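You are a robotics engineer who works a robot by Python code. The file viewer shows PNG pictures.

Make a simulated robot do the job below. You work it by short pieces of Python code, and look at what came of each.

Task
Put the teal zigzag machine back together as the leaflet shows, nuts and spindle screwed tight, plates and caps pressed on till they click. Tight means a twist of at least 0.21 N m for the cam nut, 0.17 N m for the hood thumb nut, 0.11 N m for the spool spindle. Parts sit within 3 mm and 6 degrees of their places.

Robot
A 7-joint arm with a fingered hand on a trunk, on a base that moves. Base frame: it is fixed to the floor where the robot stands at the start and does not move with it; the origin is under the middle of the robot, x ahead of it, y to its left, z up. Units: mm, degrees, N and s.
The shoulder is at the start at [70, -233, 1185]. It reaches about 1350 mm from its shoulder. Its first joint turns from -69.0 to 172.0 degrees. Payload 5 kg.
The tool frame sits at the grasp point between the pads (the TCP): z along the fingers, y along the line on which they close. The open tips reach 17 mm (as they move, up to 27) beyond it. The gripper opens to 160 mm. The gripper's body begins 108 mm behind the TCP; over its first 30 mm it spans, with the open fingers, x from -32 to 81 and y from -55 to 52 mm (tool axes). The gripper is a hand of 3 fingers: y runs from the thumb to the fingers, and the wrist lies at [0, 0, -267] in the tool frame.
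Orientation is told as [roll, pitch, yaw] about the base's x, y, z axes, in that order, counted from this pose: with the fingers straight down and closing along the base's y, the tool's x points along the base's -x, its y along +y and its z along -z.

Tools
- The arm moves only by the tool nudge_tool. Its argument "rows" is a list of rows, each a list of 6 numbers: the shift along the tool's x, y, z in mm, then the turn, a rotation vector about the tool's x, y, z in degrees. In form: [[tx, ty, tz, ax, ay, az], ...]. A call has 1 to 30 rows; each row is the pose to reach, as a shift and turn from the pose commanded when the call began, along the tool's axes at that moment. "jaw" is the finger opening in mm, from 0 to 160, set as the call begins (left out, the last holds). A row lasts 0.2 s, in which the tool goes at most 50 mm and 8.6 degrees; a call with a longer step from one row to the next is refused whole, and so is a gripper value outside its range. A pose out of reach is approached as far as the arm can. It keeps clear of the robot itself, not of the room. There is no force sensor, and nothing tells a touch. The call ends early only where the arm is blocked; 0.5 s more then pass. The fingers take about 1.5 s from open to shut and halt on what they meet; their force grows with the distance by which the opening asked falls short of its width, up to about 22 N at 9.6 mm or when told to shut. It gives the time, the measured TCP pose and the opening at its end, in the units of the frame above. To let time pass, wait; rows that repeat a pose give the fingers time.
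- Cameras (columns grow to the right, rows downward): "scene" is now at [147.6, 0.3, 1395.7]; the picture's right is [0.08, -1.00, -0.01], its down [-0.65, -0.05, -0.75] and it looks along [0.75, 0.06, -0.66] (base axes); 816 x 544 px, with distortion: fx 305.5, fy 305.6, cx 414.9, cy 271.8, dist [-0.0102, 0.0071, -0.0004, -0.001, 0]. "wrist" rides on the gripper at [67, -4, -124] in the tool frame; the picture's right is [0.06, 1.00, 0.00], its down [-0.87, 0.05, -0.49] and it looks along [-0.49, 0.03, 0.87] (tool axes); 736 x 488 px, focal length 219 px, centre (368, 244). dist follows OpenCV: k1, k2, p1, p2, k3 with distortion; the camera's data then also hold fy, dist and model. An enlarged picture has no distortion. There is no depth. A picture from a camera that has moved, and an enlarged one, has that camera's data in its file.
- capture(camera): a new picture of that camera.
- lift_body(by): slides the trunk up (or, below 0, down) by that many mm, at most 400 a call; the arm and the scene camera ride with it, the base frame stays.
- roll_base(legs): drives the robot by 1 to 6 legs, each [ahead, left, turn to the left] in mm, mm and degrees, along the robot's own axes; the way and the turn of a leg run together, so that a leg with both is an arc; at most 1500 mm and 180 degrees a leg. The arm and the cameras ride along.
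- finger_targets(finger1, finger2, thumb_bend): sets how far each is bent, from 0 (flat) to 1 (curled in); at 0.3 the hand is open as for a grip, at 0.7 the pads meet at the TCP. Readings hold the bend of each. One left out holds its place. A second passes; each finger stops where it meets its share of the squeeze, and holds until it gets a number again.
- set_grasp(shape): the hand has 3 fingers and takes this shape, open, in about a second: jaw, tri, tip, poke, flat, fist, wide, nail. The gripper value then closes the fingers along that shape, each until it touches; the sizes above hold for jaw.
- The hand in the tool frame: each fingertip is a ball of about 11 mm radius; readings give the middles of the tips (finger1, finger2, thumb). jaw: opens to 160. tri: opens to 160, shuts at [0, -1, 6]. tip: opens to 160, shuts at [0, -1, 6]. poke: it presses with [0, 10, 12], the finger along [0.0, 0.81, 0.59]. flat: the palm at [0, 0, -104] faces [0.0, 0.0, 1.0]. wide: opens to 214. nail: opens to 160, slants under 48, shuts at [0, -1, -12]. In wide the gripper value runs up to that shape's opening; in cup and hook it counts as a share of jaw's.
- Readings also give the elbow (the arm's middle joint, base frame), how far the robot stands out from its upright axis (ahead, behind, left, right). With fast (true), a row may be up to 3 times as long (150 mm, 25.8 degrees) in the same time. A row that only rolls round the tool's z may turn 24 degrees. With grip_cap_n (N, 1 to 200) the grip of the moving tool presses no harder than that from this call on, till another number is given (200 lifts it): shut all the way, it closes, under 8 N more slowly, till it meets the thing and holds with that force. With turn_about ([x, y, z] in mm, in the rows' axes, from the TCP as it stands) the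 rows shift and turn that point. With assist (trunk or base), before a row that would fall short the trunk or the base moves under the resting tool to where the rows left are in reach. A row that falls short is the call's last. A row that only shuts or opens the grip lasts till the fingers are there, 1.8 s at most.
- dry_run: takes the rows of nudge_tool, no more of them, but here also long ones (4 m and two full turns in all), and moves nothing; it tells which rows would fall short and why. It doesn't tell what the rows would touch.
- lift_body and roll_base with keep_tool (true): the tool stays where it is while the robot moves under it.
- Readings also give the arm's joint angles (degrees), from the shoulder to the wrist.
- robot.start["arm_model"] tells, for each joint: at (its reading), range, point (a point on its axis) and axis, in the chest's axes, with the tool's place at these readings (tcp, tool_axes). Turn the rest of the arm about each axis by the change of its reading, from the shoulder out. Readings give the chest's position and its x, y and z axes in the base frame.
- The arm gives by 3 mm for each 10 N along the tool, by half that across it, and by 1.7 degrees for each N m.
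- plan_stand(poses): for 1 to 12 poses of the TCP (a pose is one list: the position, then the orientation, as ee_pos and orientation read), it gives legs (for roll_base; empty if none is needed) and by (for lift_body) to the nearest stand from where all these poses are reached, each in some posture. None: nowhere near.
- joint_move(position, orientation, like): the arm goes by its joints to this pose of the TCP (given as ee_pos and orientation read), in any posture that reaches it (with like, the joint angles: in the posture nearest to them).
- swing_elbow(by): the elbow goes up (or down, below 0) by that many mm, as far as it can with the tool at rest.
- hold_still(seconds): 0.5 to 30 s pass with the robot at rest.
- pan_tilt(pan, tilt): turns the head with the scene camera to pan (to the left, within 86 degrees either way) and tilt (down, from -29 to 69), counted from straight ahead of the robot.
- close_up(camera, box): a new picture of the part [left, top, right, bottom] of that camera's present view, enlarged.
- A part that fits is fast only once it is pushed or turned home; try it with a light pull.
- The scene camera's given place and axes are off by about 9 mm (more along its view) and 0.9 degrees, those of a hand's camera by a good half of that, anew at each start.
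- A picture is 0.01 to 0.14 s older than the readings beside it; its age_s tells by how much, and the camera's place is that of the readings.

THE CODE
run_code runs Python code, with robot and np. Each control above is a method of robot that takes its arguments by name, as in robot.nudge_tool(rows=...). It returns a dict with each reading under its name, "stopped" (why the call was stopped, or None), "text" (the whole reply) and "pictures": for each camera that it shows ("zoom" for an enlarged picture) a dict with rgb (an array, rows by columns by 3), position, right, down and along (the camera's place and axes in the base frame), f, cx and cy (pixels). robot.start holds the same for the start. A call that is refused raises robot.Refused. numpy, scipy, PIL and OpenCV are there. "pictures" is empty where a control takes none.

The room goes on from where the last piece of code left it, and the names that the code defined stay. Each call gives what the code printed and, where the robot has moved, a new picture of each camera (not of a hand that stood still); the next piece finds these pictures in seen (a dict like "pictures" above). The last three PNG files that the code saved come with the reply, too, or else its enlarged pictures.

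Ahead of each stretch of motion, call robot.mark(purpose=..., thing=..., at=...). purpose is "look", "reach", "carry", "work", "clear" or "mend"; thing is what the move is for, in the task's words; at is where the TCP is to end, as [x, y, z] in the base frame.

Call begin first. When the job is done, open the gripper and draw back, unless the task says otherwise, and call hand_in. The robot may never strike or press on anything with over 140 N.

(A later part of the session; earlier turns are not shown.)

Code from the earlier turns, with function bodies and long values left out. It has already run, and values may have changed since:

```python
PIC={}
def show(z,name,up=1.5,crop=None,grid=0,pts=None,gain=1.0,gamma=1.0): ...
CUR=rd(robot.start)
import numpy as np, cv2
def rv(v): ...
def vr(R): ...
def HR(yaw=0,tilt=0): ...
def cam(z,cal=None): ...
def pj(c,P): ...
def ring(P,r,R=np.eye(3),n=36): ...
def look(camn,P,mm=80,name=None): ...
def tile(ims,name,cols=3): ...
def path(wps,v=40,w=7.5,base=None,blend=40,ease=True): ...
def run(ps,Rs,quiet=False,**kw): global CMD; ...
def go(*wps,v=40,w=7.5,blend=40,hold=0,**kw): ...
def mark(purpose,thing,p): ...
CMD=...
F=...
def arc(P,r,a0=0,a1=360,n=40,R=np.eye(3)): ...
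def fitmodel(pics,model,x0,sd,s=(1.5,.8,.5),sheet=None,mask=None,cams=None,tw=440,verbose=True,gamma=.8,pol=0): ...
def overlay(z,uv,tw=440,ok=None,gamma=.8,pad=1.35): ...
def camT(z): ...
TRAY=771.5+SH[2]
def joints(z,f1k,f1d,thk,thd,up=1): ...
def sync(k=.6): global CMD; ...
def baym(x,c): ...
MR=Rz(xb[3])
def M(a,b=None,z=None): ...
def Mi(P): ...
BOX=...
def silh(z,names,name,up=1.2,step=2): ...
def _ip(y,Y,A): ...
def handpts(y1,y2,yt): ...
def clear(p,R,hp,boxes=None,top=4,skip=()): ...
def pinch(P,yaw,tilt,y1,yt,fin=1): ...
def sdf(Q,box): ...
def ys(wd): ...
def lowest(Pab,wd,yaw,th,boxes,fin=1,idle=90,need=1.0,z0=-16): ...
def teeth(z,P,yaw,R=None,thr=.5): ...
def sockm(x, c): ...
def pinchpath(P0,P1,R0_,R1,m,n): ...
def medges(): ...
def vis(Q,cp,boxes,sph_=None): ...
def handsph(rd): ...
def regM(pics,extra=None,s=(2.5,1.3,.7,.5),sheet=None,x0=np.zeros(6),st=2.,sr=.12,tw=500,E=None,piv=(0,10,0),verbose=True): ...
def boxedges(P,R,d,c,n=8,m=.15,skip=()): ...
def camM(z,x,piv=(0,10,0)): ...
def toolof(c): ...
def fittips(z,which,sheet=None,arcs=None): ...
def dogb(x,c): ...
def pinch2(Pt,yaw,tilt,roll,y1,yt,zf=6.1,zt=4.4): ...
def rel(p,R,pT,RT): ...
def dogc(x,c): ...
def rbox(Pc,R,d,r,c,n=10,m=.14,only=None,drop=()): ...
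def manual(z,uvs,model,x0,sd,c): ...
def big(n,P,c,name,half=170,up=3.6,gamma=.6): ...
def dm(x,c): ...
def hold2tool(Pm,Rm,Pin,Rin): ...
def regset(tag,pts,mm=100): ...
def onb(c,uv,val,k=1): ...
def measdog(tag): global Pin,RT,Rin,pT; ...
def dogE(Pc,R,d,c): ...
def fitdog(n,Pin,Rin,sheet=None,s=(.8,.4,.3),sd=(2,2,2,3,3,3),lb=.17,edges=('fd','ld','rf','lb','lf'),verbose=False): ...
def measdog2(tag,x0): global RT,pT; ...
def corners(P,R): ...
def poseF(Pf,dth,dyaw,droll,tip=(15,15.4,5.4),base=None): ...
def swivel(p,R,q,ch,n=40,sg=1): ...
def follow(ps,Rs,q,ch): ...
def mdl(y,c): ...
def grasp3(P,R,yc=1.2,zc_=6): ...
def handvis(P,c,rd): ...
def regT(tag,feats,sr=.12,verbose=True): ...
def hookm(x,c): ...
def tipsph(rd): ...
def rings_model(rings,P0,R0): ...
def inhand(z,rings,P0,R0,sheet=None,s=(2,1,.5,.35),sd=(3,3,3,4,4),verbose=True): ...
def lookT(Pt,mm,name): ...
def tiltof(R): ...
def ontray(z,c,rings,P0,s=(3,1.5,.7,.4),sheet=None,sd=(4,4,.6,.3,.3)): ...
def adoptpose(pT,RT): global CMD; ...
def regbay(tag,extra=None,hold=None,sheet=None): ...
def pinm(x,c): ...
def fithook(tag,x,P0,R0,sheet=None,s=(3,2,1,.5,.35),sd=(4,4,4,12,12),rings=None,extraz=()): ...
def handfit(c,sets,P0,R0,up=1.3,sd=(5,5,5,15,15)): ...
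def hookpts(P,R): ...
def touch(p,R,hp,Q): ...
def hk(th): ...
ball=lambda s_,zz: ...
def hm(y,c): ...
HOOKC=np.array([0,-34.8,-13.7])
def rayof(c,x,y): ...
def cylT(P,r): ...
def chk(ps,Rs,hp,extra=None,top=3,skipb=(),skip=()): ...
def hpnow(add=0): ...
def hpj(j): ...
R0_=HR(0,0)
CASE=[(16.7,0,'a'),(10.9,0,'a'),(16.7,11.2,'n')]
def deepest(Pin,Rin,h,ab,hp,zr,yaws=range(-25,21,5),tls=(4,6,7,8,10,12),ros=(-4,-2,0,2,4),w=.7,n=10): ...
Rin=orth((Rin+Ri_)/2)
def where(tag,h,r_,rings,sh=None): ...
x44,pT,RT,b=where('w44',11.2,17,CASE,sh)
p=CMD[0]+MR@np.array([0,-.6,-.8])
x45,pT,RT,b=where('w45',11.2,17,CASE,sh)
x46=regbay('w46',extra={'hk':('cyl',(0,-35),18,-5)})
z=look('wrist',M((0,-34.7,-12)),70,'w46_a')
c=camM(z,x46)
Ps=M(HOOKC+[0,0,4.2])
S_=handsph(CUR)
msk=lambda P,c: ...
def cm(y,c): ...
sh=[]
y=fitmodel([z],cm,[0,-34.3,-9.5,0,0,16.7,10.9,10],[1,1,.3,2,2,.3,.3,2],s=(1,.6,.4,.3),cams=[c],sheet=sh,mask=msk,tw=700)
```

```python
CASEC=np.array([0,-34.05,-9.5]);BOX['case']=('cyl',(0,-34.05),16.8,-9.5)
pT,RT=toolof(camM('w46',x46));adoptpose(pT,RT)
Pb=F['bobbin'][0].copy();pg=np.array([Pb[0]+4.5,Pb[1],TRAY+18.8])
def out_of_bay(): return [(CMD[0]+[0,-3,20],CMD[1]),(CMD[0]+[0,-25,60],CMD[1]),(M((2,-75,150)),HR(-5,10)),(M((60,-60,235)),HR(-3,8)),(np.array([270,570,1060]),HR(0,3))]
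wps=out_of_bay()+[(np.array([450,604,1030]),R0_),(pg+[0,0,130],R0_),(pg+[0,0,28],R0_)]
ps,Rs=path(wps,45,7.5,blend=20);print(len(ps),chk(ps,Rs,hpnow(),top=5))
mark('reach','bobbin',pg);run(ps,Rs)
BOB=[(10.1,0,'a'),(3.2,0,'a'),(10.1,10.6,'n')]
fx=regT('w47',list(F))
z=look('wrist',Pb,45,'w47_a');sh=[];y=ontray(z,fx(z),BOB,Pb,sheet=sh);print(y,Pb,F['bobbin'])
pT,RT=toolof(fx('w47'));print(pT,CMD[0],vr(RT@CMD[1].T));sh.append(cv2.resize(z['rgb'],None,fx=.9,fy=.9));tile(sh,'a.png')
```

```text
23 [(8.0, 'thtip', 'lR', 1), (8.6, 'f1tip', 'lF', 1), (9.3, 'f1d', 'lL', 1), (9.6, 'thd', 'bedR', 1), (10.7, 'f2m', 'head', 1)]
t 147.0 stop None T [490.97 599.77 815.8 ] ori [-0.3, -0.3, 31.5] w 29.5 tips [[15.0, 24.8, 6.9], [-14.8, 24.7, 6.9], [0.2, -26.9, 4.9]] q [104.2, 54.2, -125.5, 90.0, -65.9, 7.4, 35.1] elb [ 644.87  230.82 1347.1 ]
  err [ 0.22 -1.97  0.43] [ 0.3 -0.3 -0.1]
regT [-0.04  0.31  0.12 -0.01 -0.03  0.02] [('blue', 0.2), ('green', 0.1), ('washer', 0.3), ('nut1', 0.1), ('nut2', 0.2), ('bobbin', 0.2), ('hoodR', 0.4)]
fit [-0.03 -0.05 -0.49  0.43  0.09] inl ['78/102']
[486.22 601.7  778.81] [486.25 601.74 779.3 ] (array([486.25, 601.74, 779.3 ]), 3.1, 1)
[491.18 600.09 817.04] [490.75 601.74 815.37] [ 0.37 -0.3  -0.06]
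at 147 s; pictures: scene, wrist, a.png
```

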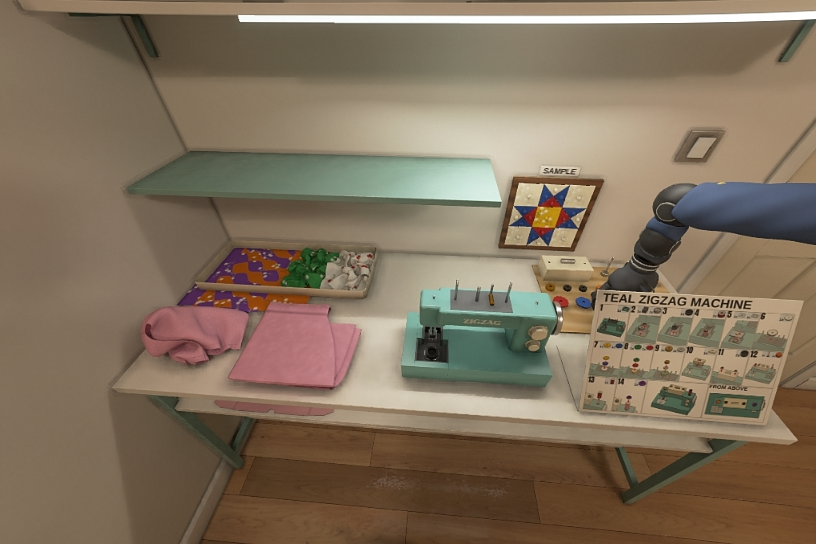

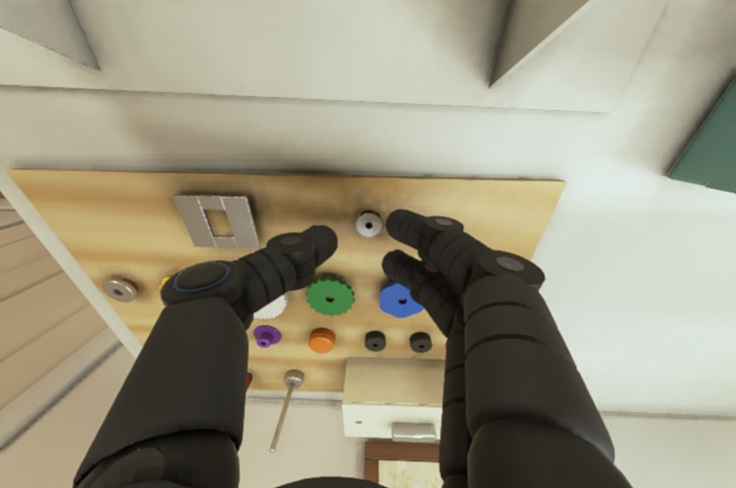

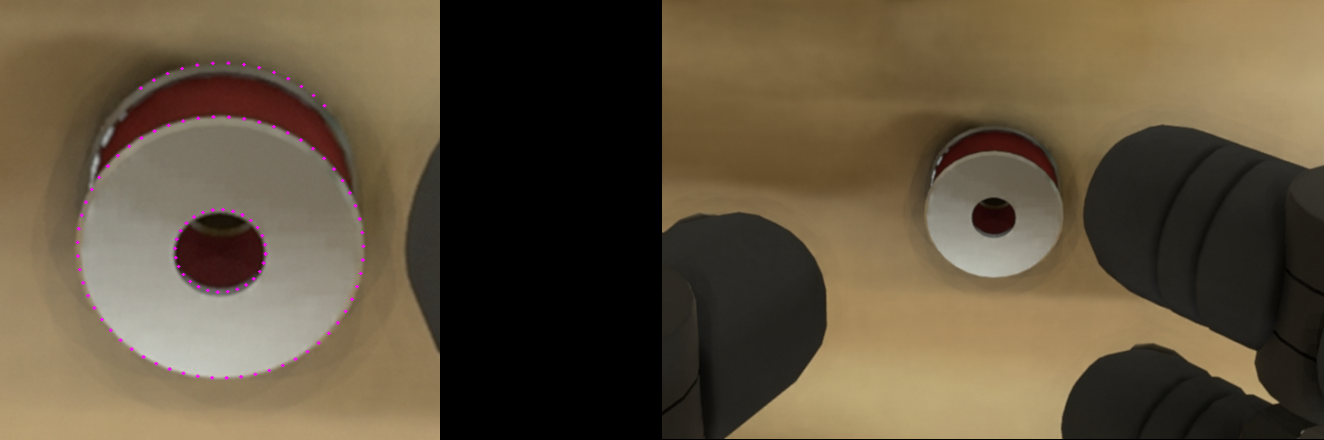

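```python
adoptpose(np.r_[pT[:2],816.6],RT);pg=np.array([Pb[0]+4.8,Pb[1],TRAY+18.7]);BOB=[(10.0,0,'a'),(3.15,0,'a'),(10.0,10.4,'n')]
mark('reach','bobbin',pg);go((pg+[0,0,10],R0_),(pg,R0_),v=10,blend=5)
z=lookT([0,4.8,8.3],45,'w48_a');sh=[];P0,_=inhand(z,BOB,np.array([0,4.8,8.3]),R0_.T,sh,sd=(3,3,.3,.5,.5));print(P0)
if abs(P0[0])<1.3:
    go((pg,R0_),jaw=0,grip_cap_n=5,hold=2)
    z=lookT(P0,45,'w49_a');Pin,Rin=inhand(z,BOB,P0,R0_.T,sh,sd=(3,3,.5,4,4));print(Pin,tiltof(R0_@Rin))
    mark('carry','bobbin',M((0,-37,8)));go((pg+[0,0,22],R0_),v=8)
    z=lookT(Pin,45,'w50_a');Pin,Rin=inhand(z,BOB,Pin,Rin,sh,sd=(3,3,.7,4,4));print(Pin,tiltof(R0_@Rin))
sh.append(z['rgb']);tile(sh,'a.png',2)
```

```text
t 148.9 stop None T [489.36 601.93 787.7 ] ori [0.3, 0.0, 31.5] w 29.5 tips [[15.0, 24.8, 6.9], [-14.8, 24.7, 6.9], [0.2, -26.9, 4.9]] q [101.4, 53.6, -125.1, 88.2, -64.1, 7.5, 34.4] elb [ 643.05  238.75 1332.6 ]
  err [-1.69  0.19  0.43] [ 0.   0.3 -0.1]
fit [ 0.55 -1.66  0.79  0.56 -0.4 ] inl ['78/101']
[1.66 4.25 7.51]
at 149 s; pictures: scene, wrist, a.png
```

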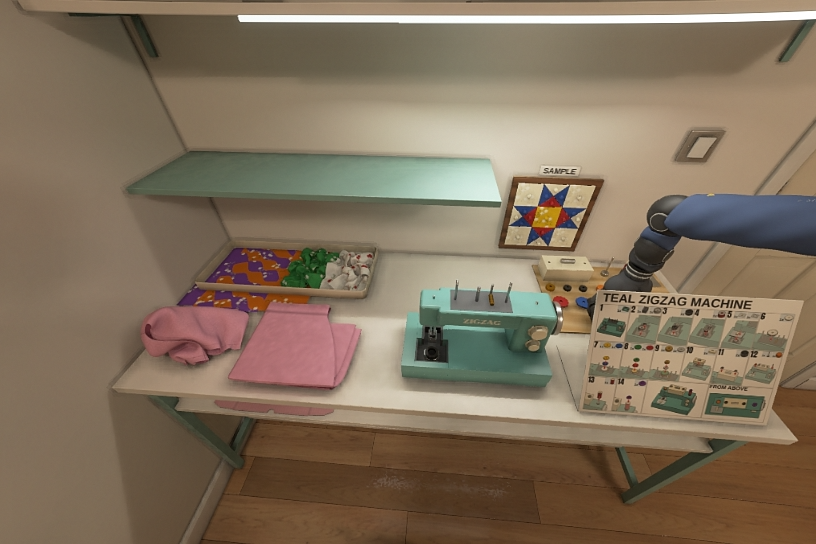

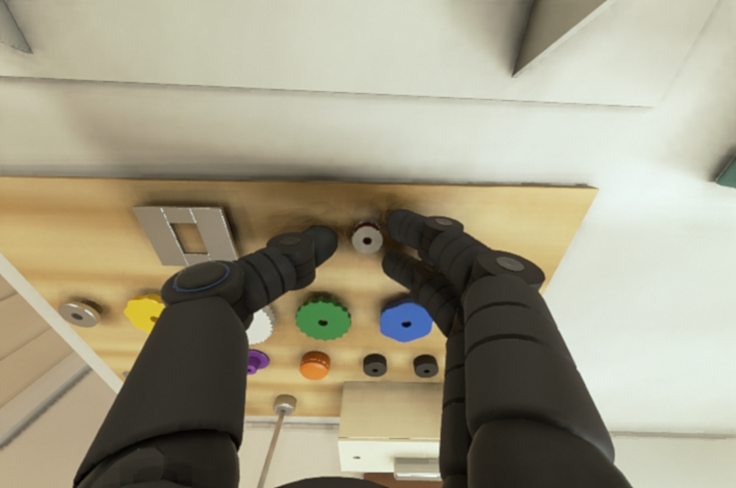

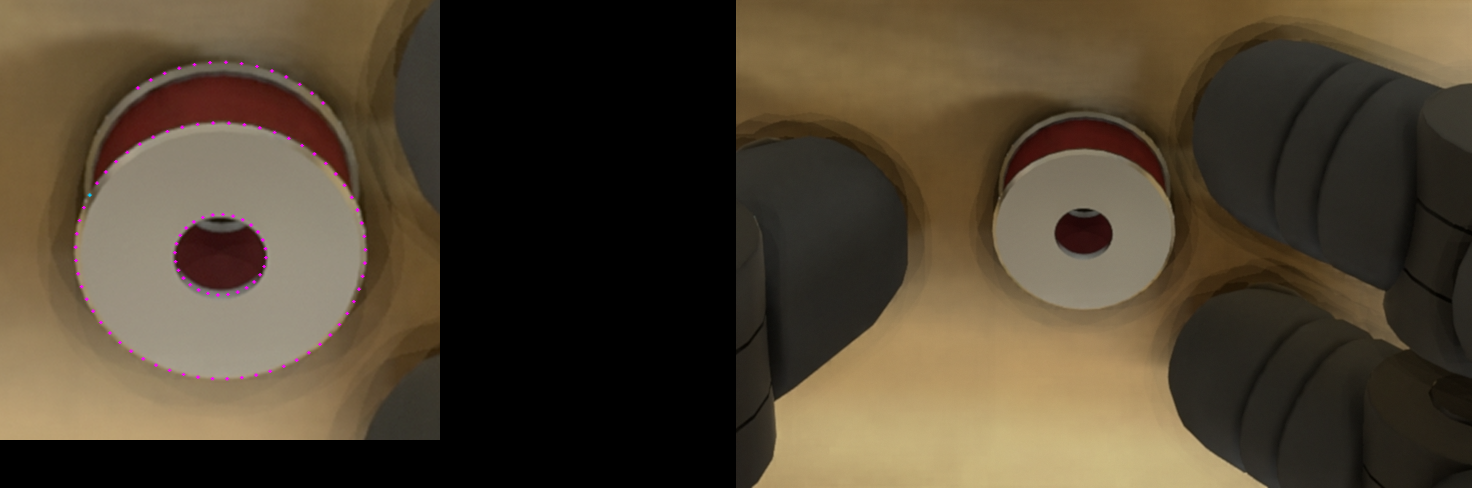

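```python
pg=pg+R0_@np.array([1.3,0,0]);mark('reach','bobbin',pg)
go((pg,R0_),jaw=0,grip_cap_n=5,hold=2);sh=[]
P0=np.array([0,4.2,8.1])
z=lookT(P0,45,'w49_a');Pin,Rin=inhand(z,BOB,P0,R0_.T,sh,sd=(3,3,.5,4,4));print(Pin,tiltof(R0_@Rin))
mark('carry','bobbin',M((0,-37,8)));go((pg+[0,0,22],R0_),v=8)
z=lookT(Pin,45,'w50_a');Pin,Rin=inhand(z,BOB,Pin,Rin,sh,sd=(3,3,.7,4,4));print(Pin,tiltof(R0_@Rin))
sh.append(z['rgb']);tile(sh,'a.png',2)
```

```text
t 150.0 stop None T [489.63 599.89 790.  ] ori [0.3, 0.0, 31.5] w 3.7 tips [[15.0, 14.0, 6.8], [-15.9, 11.3, 7.1], [-0.4, -18.8, 5.9]] q [101.5, 53.7, -125.1, 88.4, -64.2, 7.4, 34.4] elb [ 642.07  238.88 1333.4 ]
  err [-1.42 -0.56  2.73] [ 0.   0.3 -0.1]
fit [ 0.48 -1.15 -0.87  5.9  -7.6 ] inl ['21/44']
[1.15 3.72 8.97] [-7.62 -5.94]
t 151.5 stop None T [490.33 599.69 810.8 ] ori [0.3, 0.0, 31.5] w 0.0 tips [[15.0, 6.0, 5.2], [-15.1, 6.1, 4.8], [-0.5, -7.3, 4.1]] q [103.0, 54.3, -124.5, 89.2, -66.0, 7.8, 34.3] elb [ 645.42  234.59 1339.6 ]
  err [-0.72 -0.75  1.53] [ 0.   0.3 -0.1]
fit [0. 0. 0. 0. 0.] inl ['0/0']
[1.15 3.72 8.97] [-7.62 -5.94]
at 151 s; pictures: scene, wrist, a.png
```

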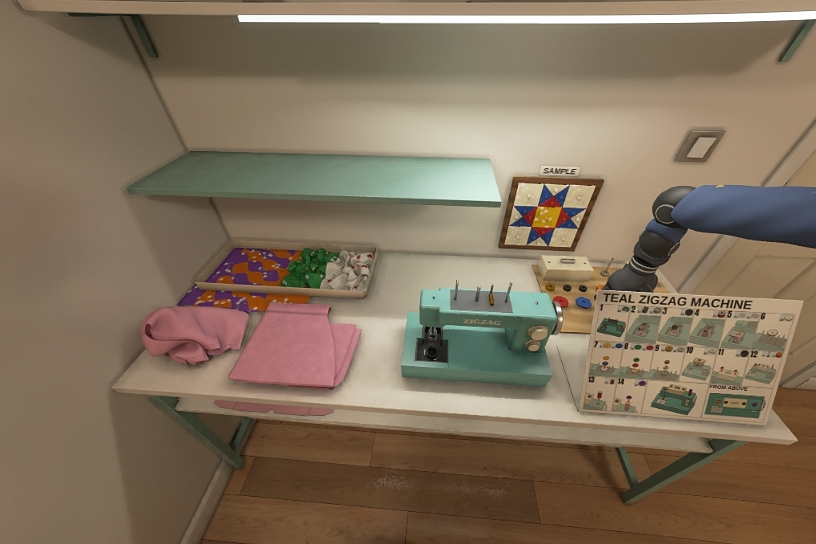

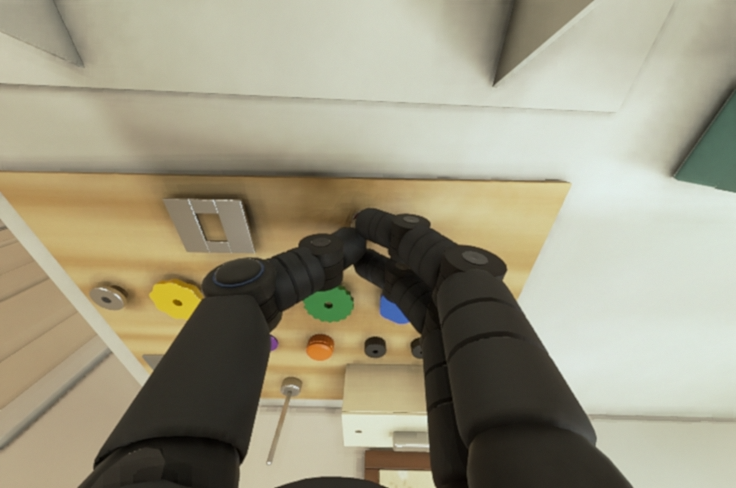

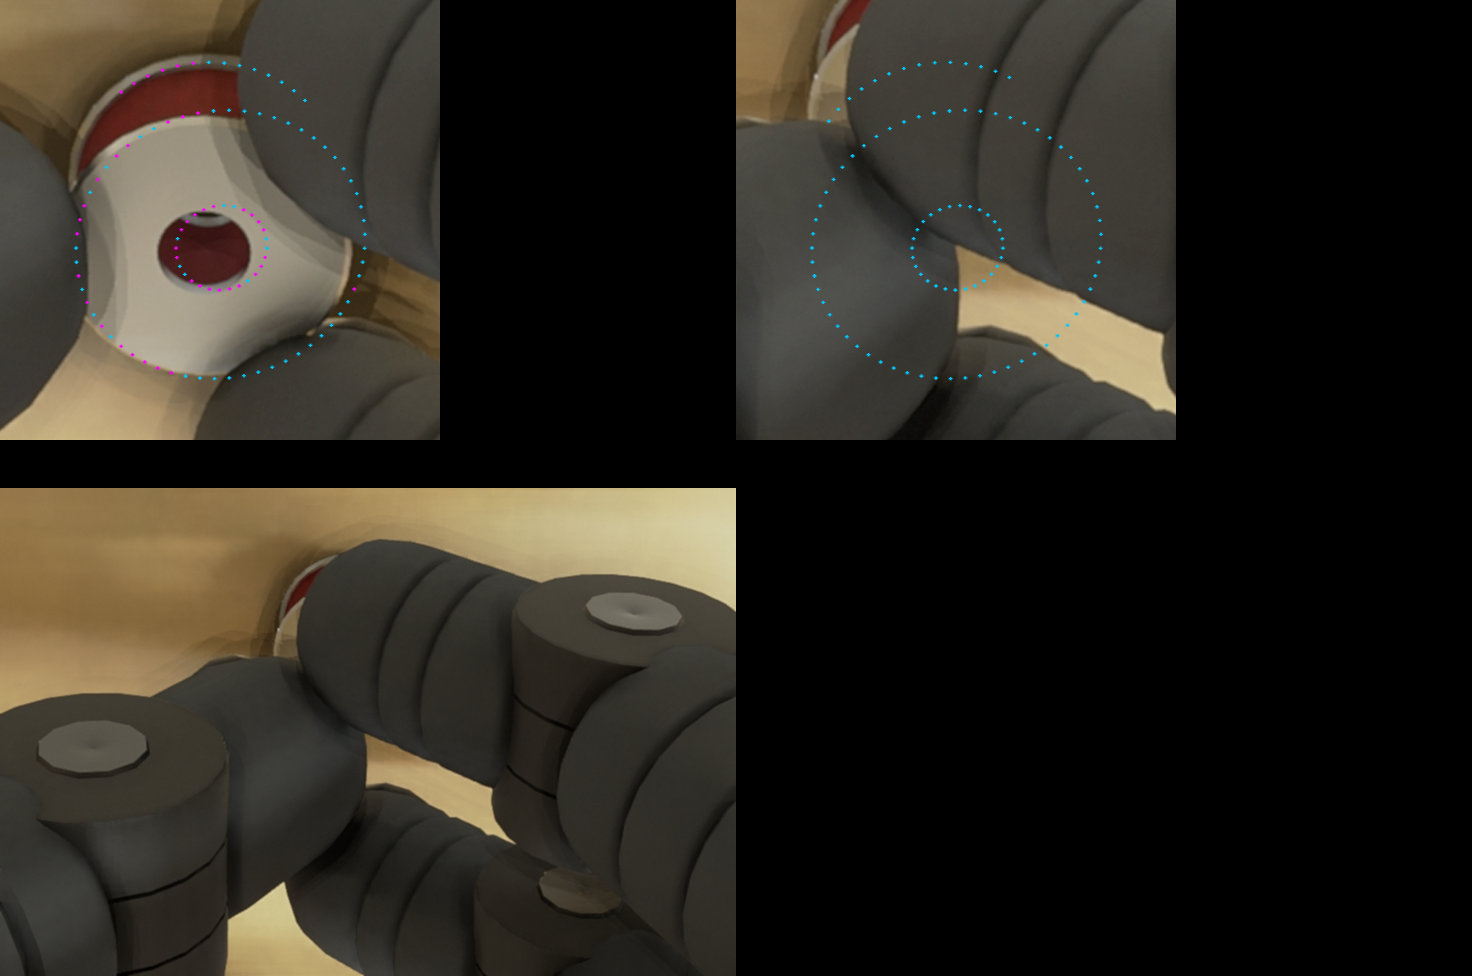

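```python
sh=[]
for k,P_ in(('w48_a',[1.5,4.2,7.8]),('w49_a',[.9,2.6,9])):
    z=PIC[k];c=camT(z);S=tipsph(z['rd']).copy();S[:,3]-=1.5
    y=fitmodel([z],rings_model(BOB,np.array(P_),R0_.T),np.zeros(5),(3,3,3,.2,.2),s=(1,.6,.4,.3),cams=[c],sheet=sh,mask=lambda P,c:vis(P,c['position'],{},S),tw=480);print(k,np.array(P_)+R0_.T@y[:3],z['rd']['fingertips'],z['rd']['bend'])
print(fittips('w49_a',[0,1,2],sh));print(fittips('w48_a',[0,1,2],sh))
tile(sh,'a.png',4);show(PIC['w49_a'],'b.png',1.5,gamma=.6)
```

```text
fit [-0.05 -0.26  0.5   0.33 -0.19] inl ['78/100']
w48_a [1.76 4.25 7.3 ] [[15.0, 24.8, 6.9], [-14.8, 24.7, 6.9], [0.2, -26.9, 4.9]] [0.63, 0.63, 0.62]
fit [ 0.04 -0.63  1.25 -0.02  0.1 ] inl ['54/67']
w49_a [1.53 2.56 7.75] [[15.0, 14.0, 6.8], [-15.9, 11.3, 7.1], [-0.4, -18.8, 5.9]] [0.68, 0.69, 0.68]
{0: array([14.98, 14.55,  7.17]), 1: array([-15.01,  12.91,   6.63]), 2: array([  0.02, -18.39,   8.56])}
{0: array([15.02, 25.3 ,  8.63]), 1: array([-15.01,  25.57,   5.93]), 2: array([ -0.02, -26.31,   4.23])}
at 151 s; pictures: a.png, b.png
```

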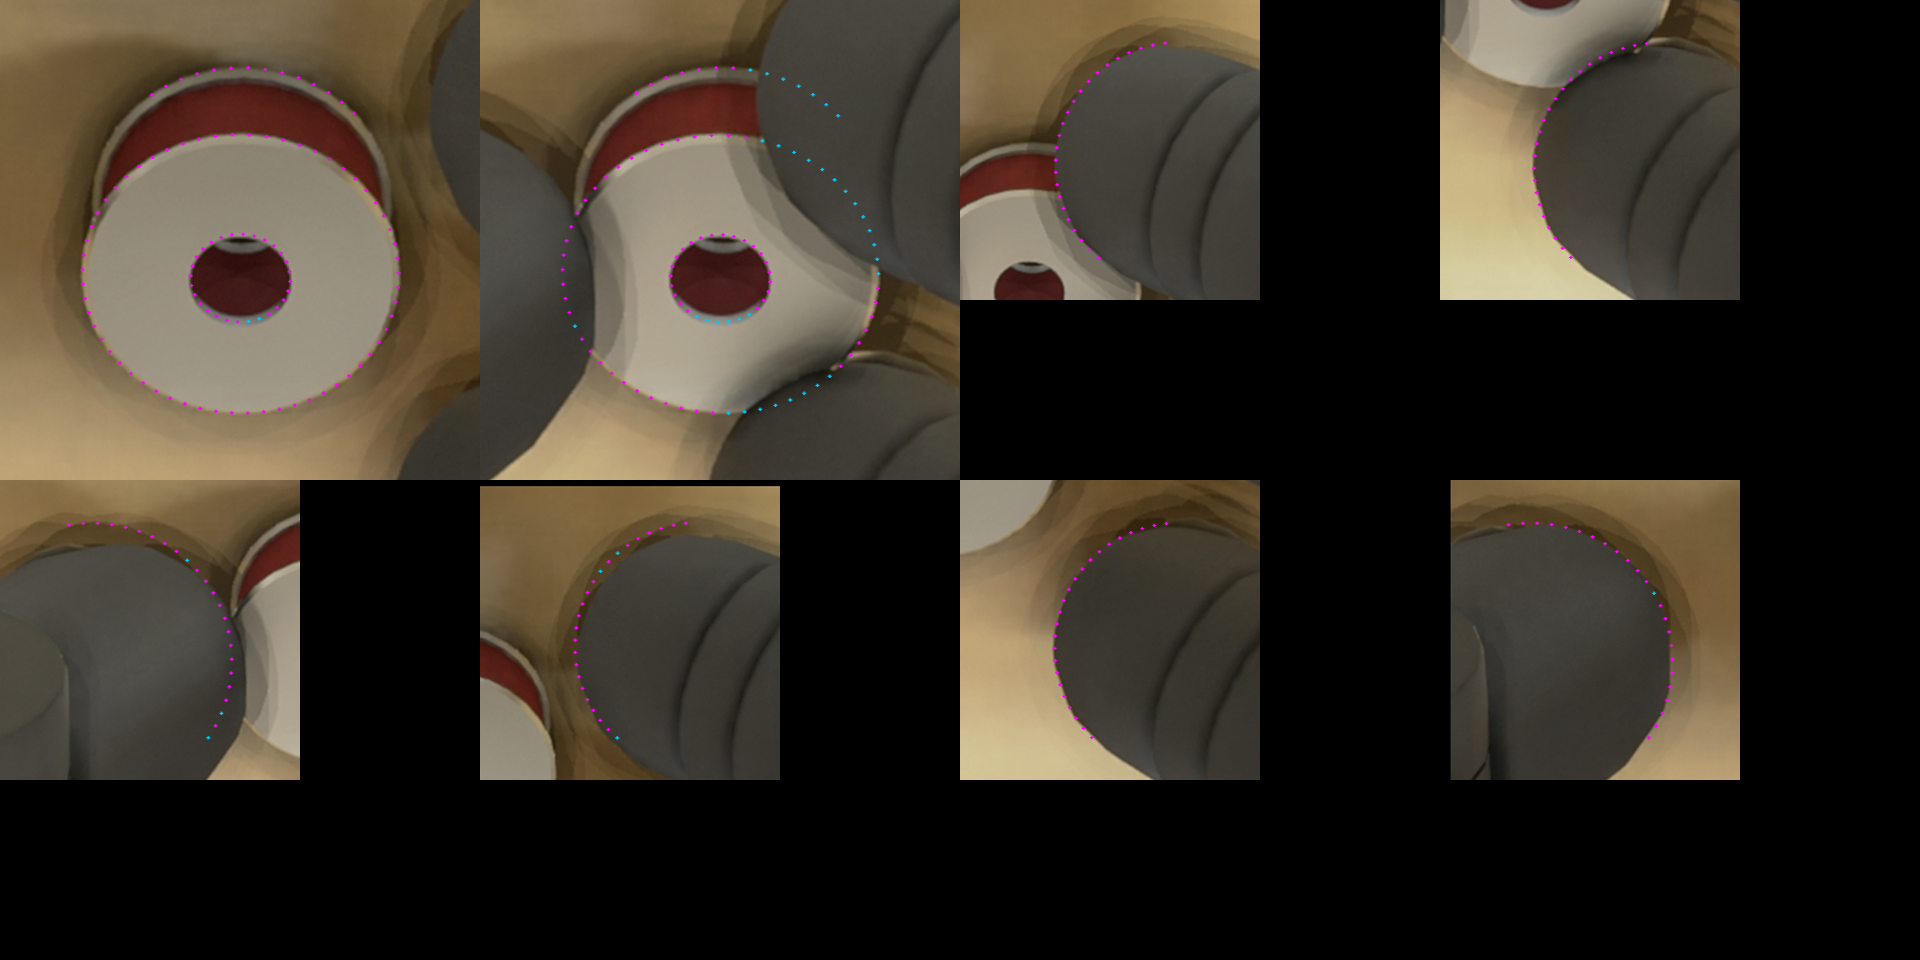

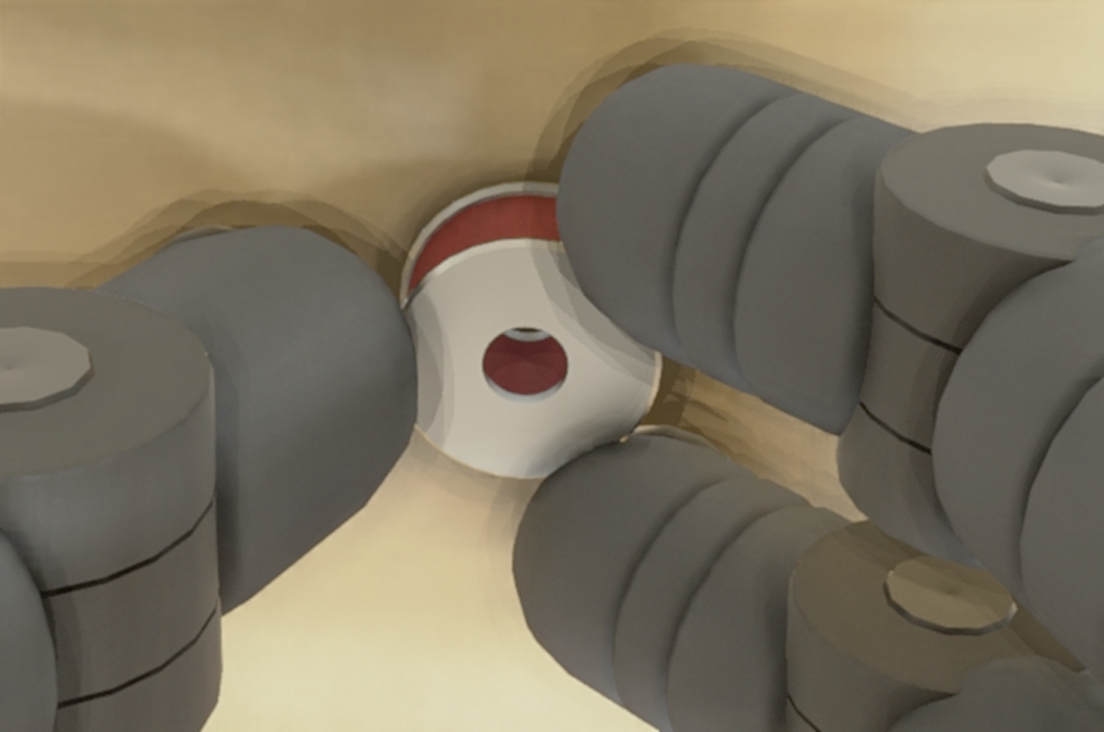

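```python
mark('mend','bobbin',pg);go((pg+[0,0,15],R0_),jaw=26,hold=1)
P0=np.array([1.2,2.6,23.]);z=lookT(P0,45,'w51_a');sh=[];P0,_=inhand(z,BOB,P0,R0_.T,sh,s=(4,2,1,.5,.35),sd=(4,4,1,.3,.3));print(P0)
fx=regT('w51',[k for k in F if k!='bobbin']);pT,RT=toolof(fx('w51'));y=ontray(z,fx(z),BOB,np.r_[(pT+RT@P0)[:2],779.],sheet=sh);print(y,pT,CMD[0]);tile(sh,'a.png')
```

```text
t 152.4 stop None T [490.95 601.07 803.3 ] ori [0.3, 0.0, 31.6] w 25.0 tips [[15.1, 23.3, 6.8], [-15.3, 22.5, 6.9], [0.9, -24.6, 4.5]] q [102.4, 54.1, -124.4, 88.8, -65.6, 7.6, 34.3] elb [ 643.7   239.05 1337.7 ]
  err [-0.1   0.63  1.03] [-0.   0.3  0. ]
fit [ 0.81 -0.83  0.36  0.3  -0.  ] inl ['81/102']
[ 2.03  1.79 22.64]
regT [ 0.21  1.2  -0.13 -0.01  0.02  0.03] [('blue', 0.2), ('green', 0.3), ('washer', 0.1), ('nut1', 0.2), ('nut2', 0.2), ('hoodR', 0.2)]
fit [-0.01  0.05  1.78  0.3   0.18] inl ['82/102']
[489.46 599.36 780.78] [491.39 601.36 803.52] [491.05 600.44 802.27]
at 152 s; pictures: scene, wrist, a.png
```

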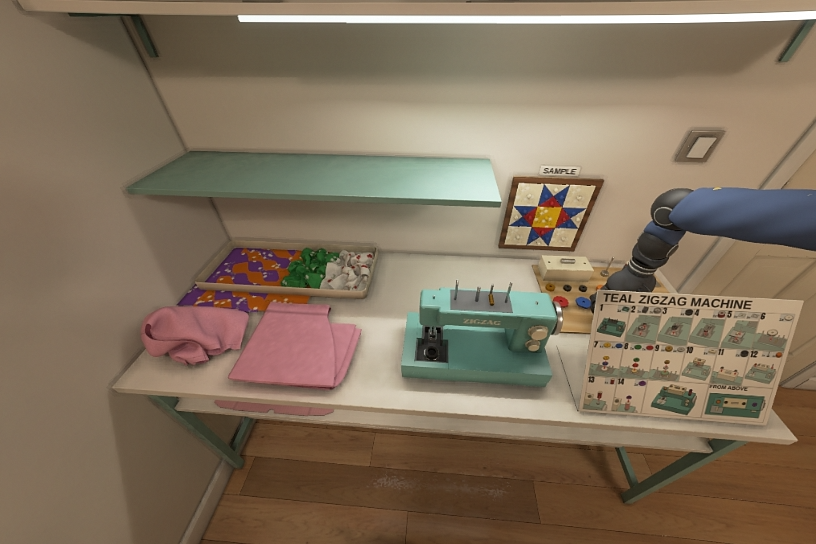

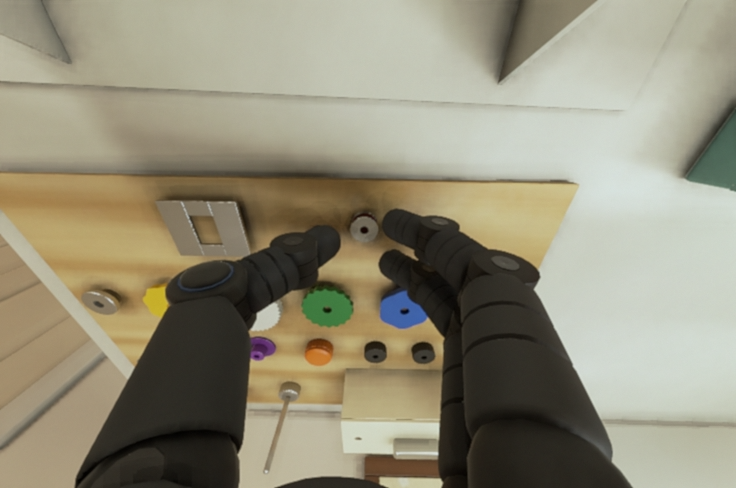

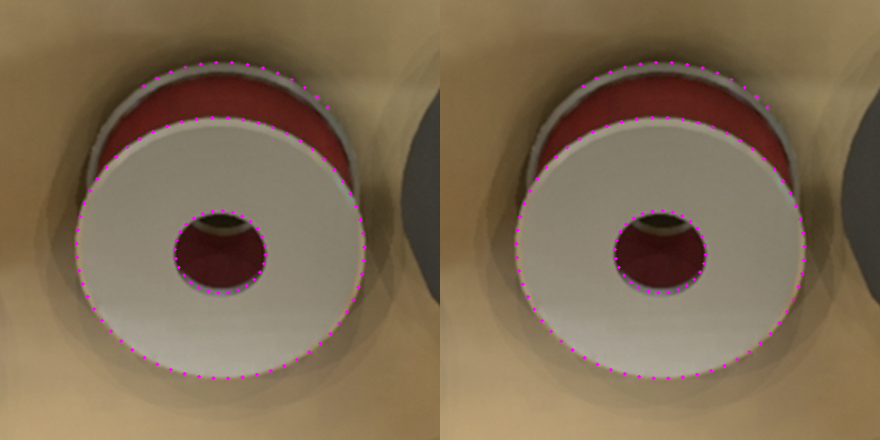

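```python
BOB=[(10.12,0,'a'),(3.15,0,'a'),(10.12,10.5,'n')]
Pb=ontray(z,fx(z),BOB,np.array([489.45,600.1,779.2]),sd=(3,3,.1,.1,.1));print(Pb)
adoptpose(np.r_[pT[:2],803.4],RT);pg=np.array([Pb[0]+4.3,Pb[1],TRAY+18.4])
mark('mend','bobbin',pg);go((pg+[0,0,6],R0_),(pg,R0_),v=6,blend=3)
sh=[];P0=np.array([0,4.3,7.8]);z=lookT(P0,45,'w52_a');P0,_=inhand(z,BOB,P0,R0_.T,sh,sd=(3,3,3,.3,.3));print(P0)
fx=regT('w52',[k for k in F if k!='bobbin']);pT,RT=toolof(fx('w52'));print(pT,RT.T@(Pb-pT));tile(sh,'a.png')
```

```text
fit [0.01 0.01 0.03 0.08 0.04] inl ['84/102']
[489.46 600.11 779.23]
t 153.7 stop None T [491.83 598.89 786.1 ] ori [0.0, 0.1, 31.5] w 25.5 tips [[14.5, 23.1, 5.8], [-15.2, 23.0, 6.2], [0.9, -24.6, 4.5]] q [102.0, 53.6, -126.0, 88.6, -64.0, 7.3, 34.6] elb [ 639.09  239.19 1332.1 ]
  err [-1.93 -1.23 -0.87] [-0.1  0.  -0.1]
fit [ 0.45  0.68  0.39  0.44 -0.01] inl ['76/102']
[-0.68  3.85  7.41]
regT [ 0.42 -0.01  0.47  0.01 -0.01  0.06] [('blue', 0.1), ('green', 0.4), ('washer', 0.2), ('nut1', 0.2), ('nut2', 0.2)]
[493.32 599.49 786.62] [-0.64  3.87  7.38]
at 154 s; pictures: scene, wrist, a.png
```

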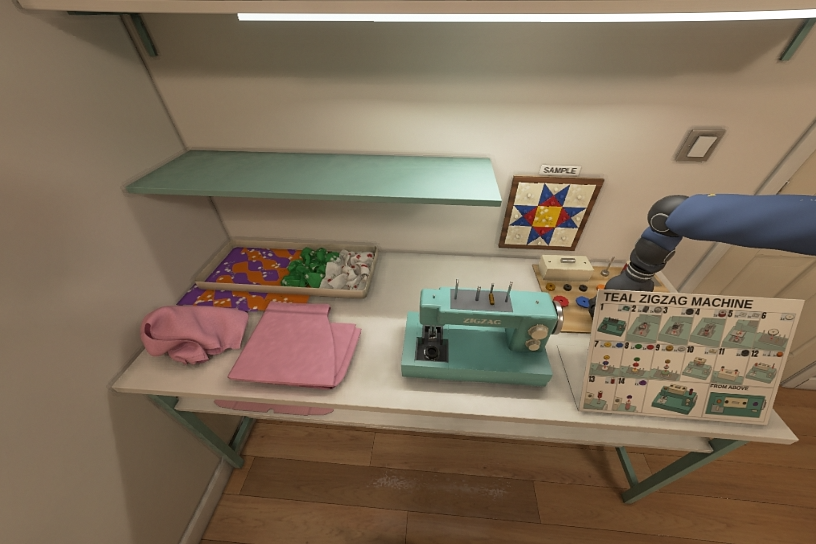

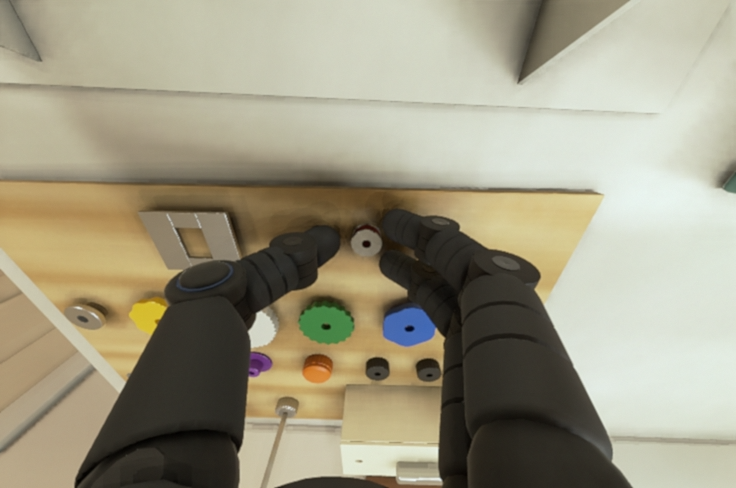

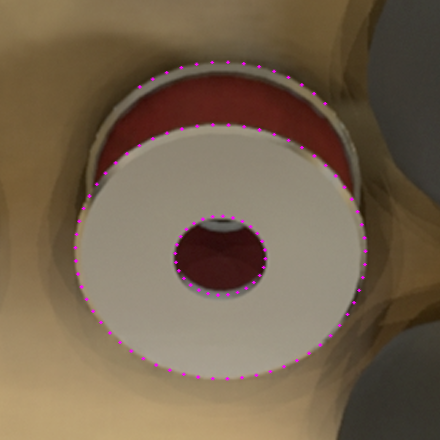

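```python
pg=pg+[0,.3,.5];go((pg,R0_),jaw=0,grip_cap_n=2.5,hold=2);sh=[]
def inh(tag,rings,P0,R0,sh=None,sd=(3,3,2,4,4),mm=45,s=(1.5,.8,.5,.35)):
    z=lookT(P0,mm,tag);c=camT(z);S=tipsph(z['rd']).copy();S[:,3]-=1.2
    y=fitmodel([z],rings_model(rings,P0,R0),np.zeros(5),sd,s=s,cams=[c],sheet=sh,mask=lambda P,c:vis(P,c['position'],{},S),verbose=False)
    P,R=P0+R0@y[:3],R0@rv([y[3],y[4],0]);print(tag,'in hand',P,tiltof(HR(0,0)@R));return P,R
Pin,Rin=inh('w53_a',BOB,np.array([-.3,3.3,7.7]),R0_.T,sh);sh.append(PIC['w53_a']['rgb']);tile(sh,'a.png')
```

```text
t 154.8 stop None T [492.59 600.3  788.4 ] ori [0.0, 0.1, 31.5] w 8.1 tips [[14.7, 14.7, 5.5], [-15.1, 15.5, 6.8], [-0.2, -17.6, 5.0]] q [102.0, 53.6, -125.9, 88.5, -64.0, 7.3, 34.5] elb [ 640.94  240.28 1333.  ]
  err [-1.18 -0.11  0.93] [-0.1  0.  -0.1]
w53_a in hand [0.1  2.76 6.99] [2.53 0.24]
at 155 s; pictures: scene, wrist, a.png
```

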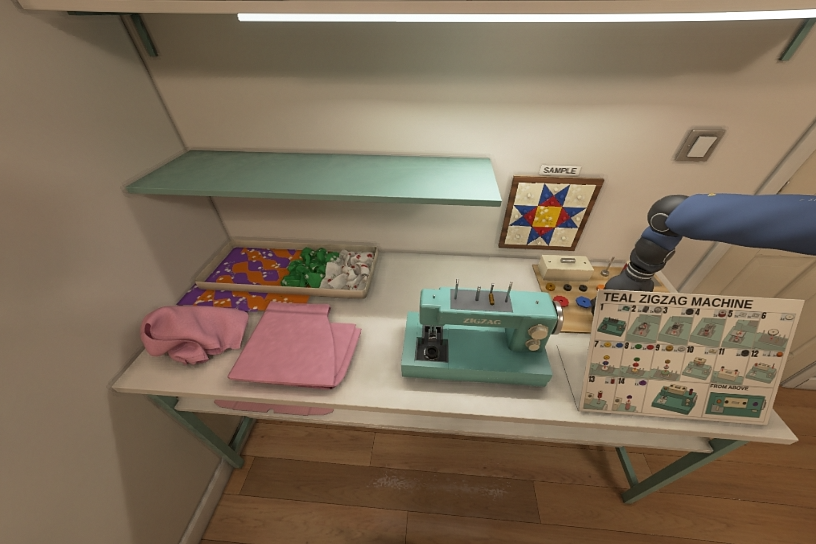

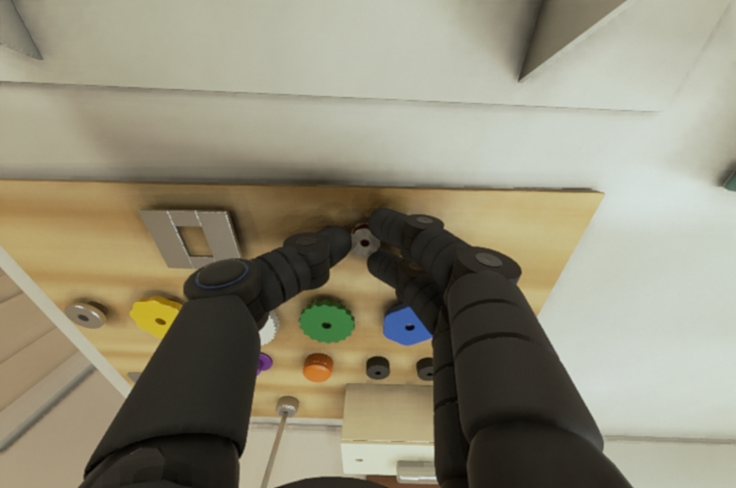

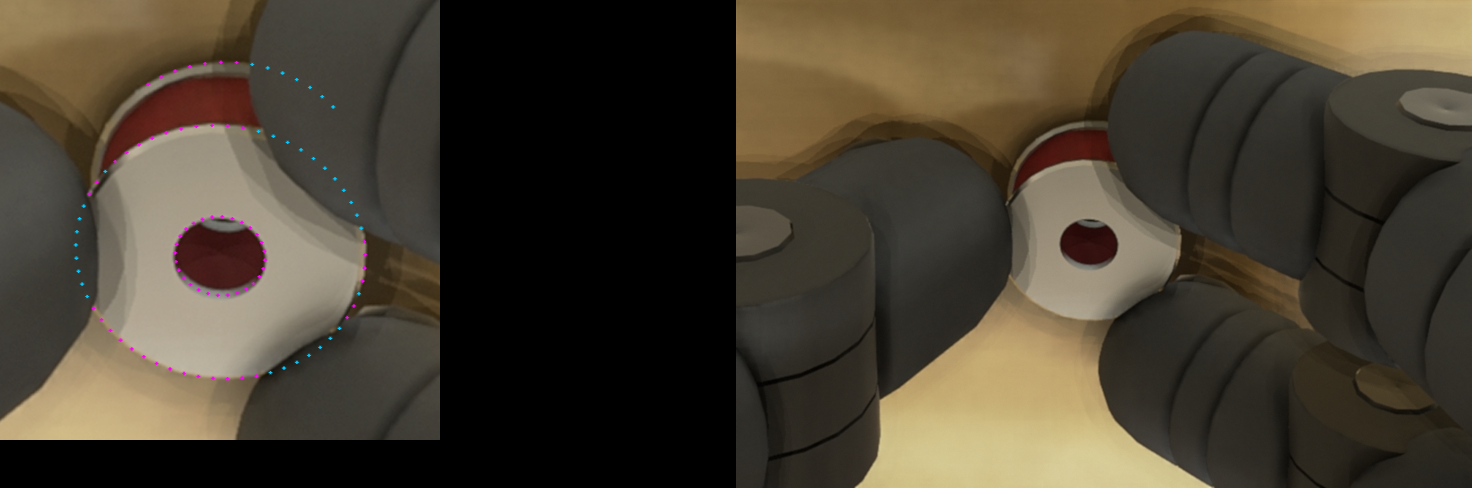

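```python
mark('carry','bobbin',M((0,-37,8)));go((pg+[0,0,12],R0_),v=5,hold=2);sh=[]
Pin,Rin=inh('w54_a',BOB,Pin,Rin,sh);sh.append(PIC['w54_a']['rgb']);tile(sh,'a.png')
```

```text
t 156.0 stop None T [493.35 599.25 799.6 ] ori [0.0, 0.1, 31.5] w 8.1 tips [[14.7, 14.7, 5.5], [-14.1, 15.3, 6.9], [-0.2, -17.6, 5.0]] q [102.8, 53.9, -125.6, 89.0, -65.0, 7.5, 34.6] elb [ 643.04  232.06 1338.9 ]
  err [-0.42 -1.17  0.13] [-0.1  0.  -0.1]
w54_a in hand [-0.13  3.46  7.48] [2.45 0.39]
at 156 s; pictures: scene, wrist, a.png
```

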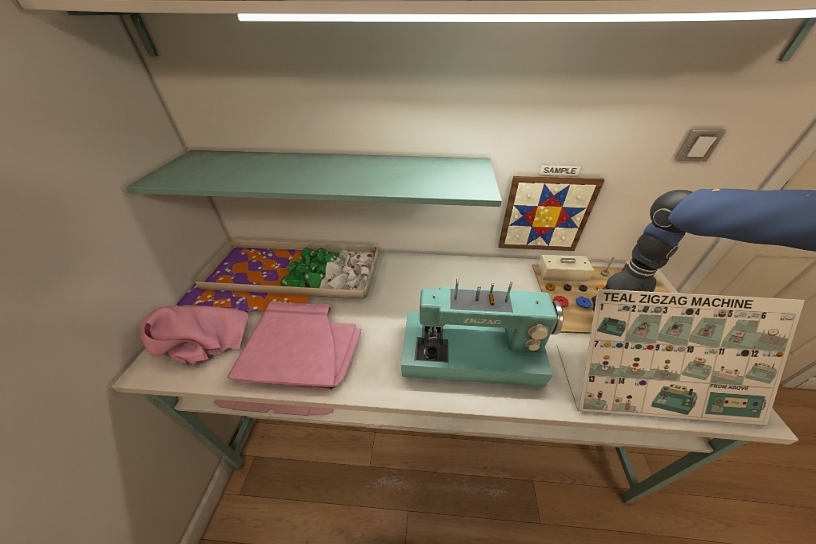

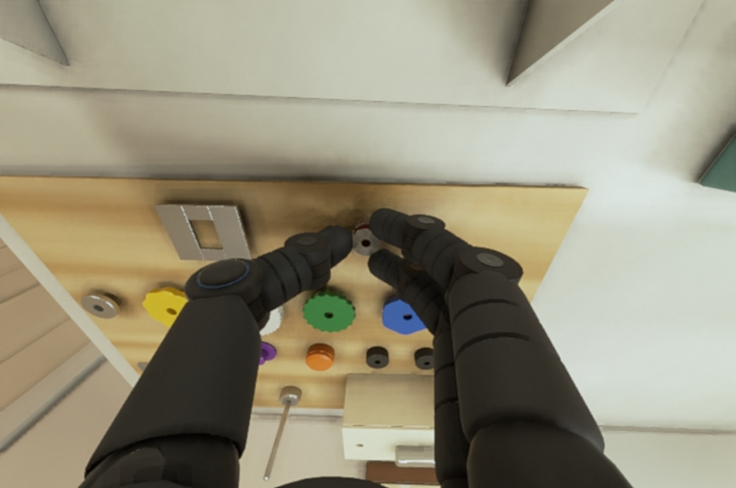

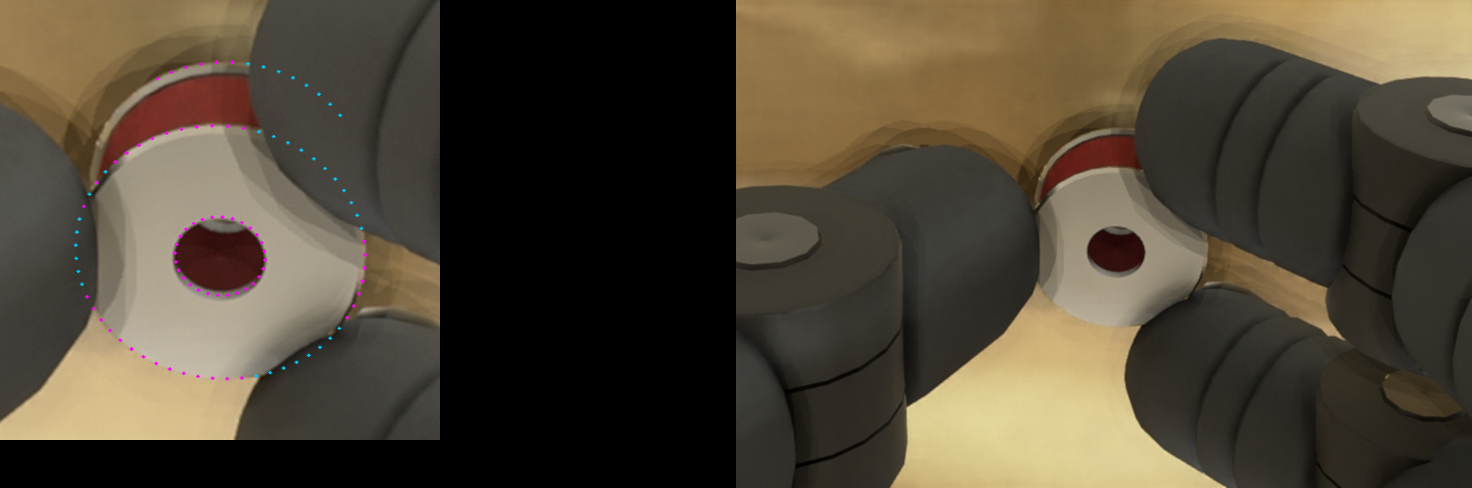

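```python
deepest(Pin,Rin,10.5,CASEC,hpnow(1.2),np.arange(-17,-5,1.),n=6)
RB=HR(-6,10);Rh=RB@Rin;bot=RB@Pin-Rh[:,2]*10.5
p=M((0,-34.3,1))-bot
def into_bay(p,RB): return [(np.array([270,570,1060]),HR(0,3)),(M((60,-60,235)),HR(-3,8)),(M((2,-75,150)),RB),(p+[0,-20,45],RB),(p,RB)]
wps=[(np.array([485,602,940]),R0_),(np.array([440,600,1035]),R0_)]+into_bay(p,RB)
ps,Rs=path(wps,40,7.5,blend=30);print(len(ps),chk(ps,Rs,hpnow(),top=5))
mark('carry','bobbin',p);run(ps,Rs)
def where(tag,h,r_,rings,sh=None):
    x=regbay(tag,hold=(Pin,r_,h),sheet=sh);Pi_,Ri_=inh(tag+'_a',rings,Pin,Rin,sh,sd=(2,2,.4,3,3),mm=55)
    pT,RT=toolof(camM(tag,x));Rh=RT@Ri_;b=Mi(pT+RT@Pi_-Rh[:,2]*h);print('tcp',Mi(pT),'bottom',b,tiltof(MR.T@Rh),clear(pT,RT,hpnow()));return x,pT,RT,b
sh=[];x55,pT,RT,b=where('w55',10.5,10,BOB,sh);tile(sh,'a.png')
```

```text
(-7.0, 9.6, -10, 10, 2, 4.7, [(0.7, 'f1tip', 'case'), (4.7, 'f2p', 'head'), (5.0, 'f1d', 'case')])
(-7.0, 9.6, -5, 10, 2, 4.8, [(0.7, 'f1tip', 'case'), (4.8, 'palm', 'arm'), (5.0, 'f1d', 'case')])
(-7.0, 9.6, 0, 10, 2, 3.5, [(0.7, 'f1tip', 'case'), (3.5, 'palm', 'arm'), (5.0, 'f1d', 'case')])
(-7.0, 9.9, -10, 10, 0, 3.5, [(1.1, 'f1tip', 'case'), (3.5, 'f2p', 'head'), (5.0, 'thtip', 'case')])
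(-7.0, 9.9, -5, 10, 0, 5.1, [(1.1, 'f1tip', 'case'), (5.0, 'thtip', 'case'), (5.1, 'palm', 'arm')])
(-7.0, 9.9, 0, 10, 0, 3.3, [(1.1, 'f1tip', 'case'), (3.3, 'palm', 'arm'), (5.0, 'thtip', 'case')])
26 [(5.2, 'f2m', 'head', 26), (8.4, 'palm', 'arm', 26), (8.7, 'f1tip', 'case', 26), (13.3, 'f1tip', 'lF', 26), (15.6, 'f1tip', 'bedF', 25)]
t 161.6 stop None T [-25.51 422.86 838.6 ] ori [-0.4, -9.8, 25.5] w 8.1 tips [[14.7, 14.7, 5.5], [-15.4, 14.3, 5.5], [-0.2, -17.6, 5.0]] q [103.4, 16.8, -117.8, 122.4, -66.7, -10.8, 108.6] elb [ 336.47  419.26 1389.3 ]
  err [-2.48 -0.05 -1.45] [-0.24 -0.37 -0.17]
fit [-0.89  1.03  0.91  0.25 -0.06 -0.  ] inl ['154/175', '37/45', '37/45', '70/86']
w55_a in hand [0.06 3.69 6.44] [3.49 0.37]
tcp [  2.48 -38.23  16.93] bottom [ -1.39 -35.06   0.2 ] [ 2.04 -9.46] [(6.2, 'f2p', 'head'), (6.4, 'f2m', 'head'), (7.0, 'palm', 'arm'), (7.2, 'f1tip', 'case')]
at 162 s; pictures: scene, wrist, a.png
```

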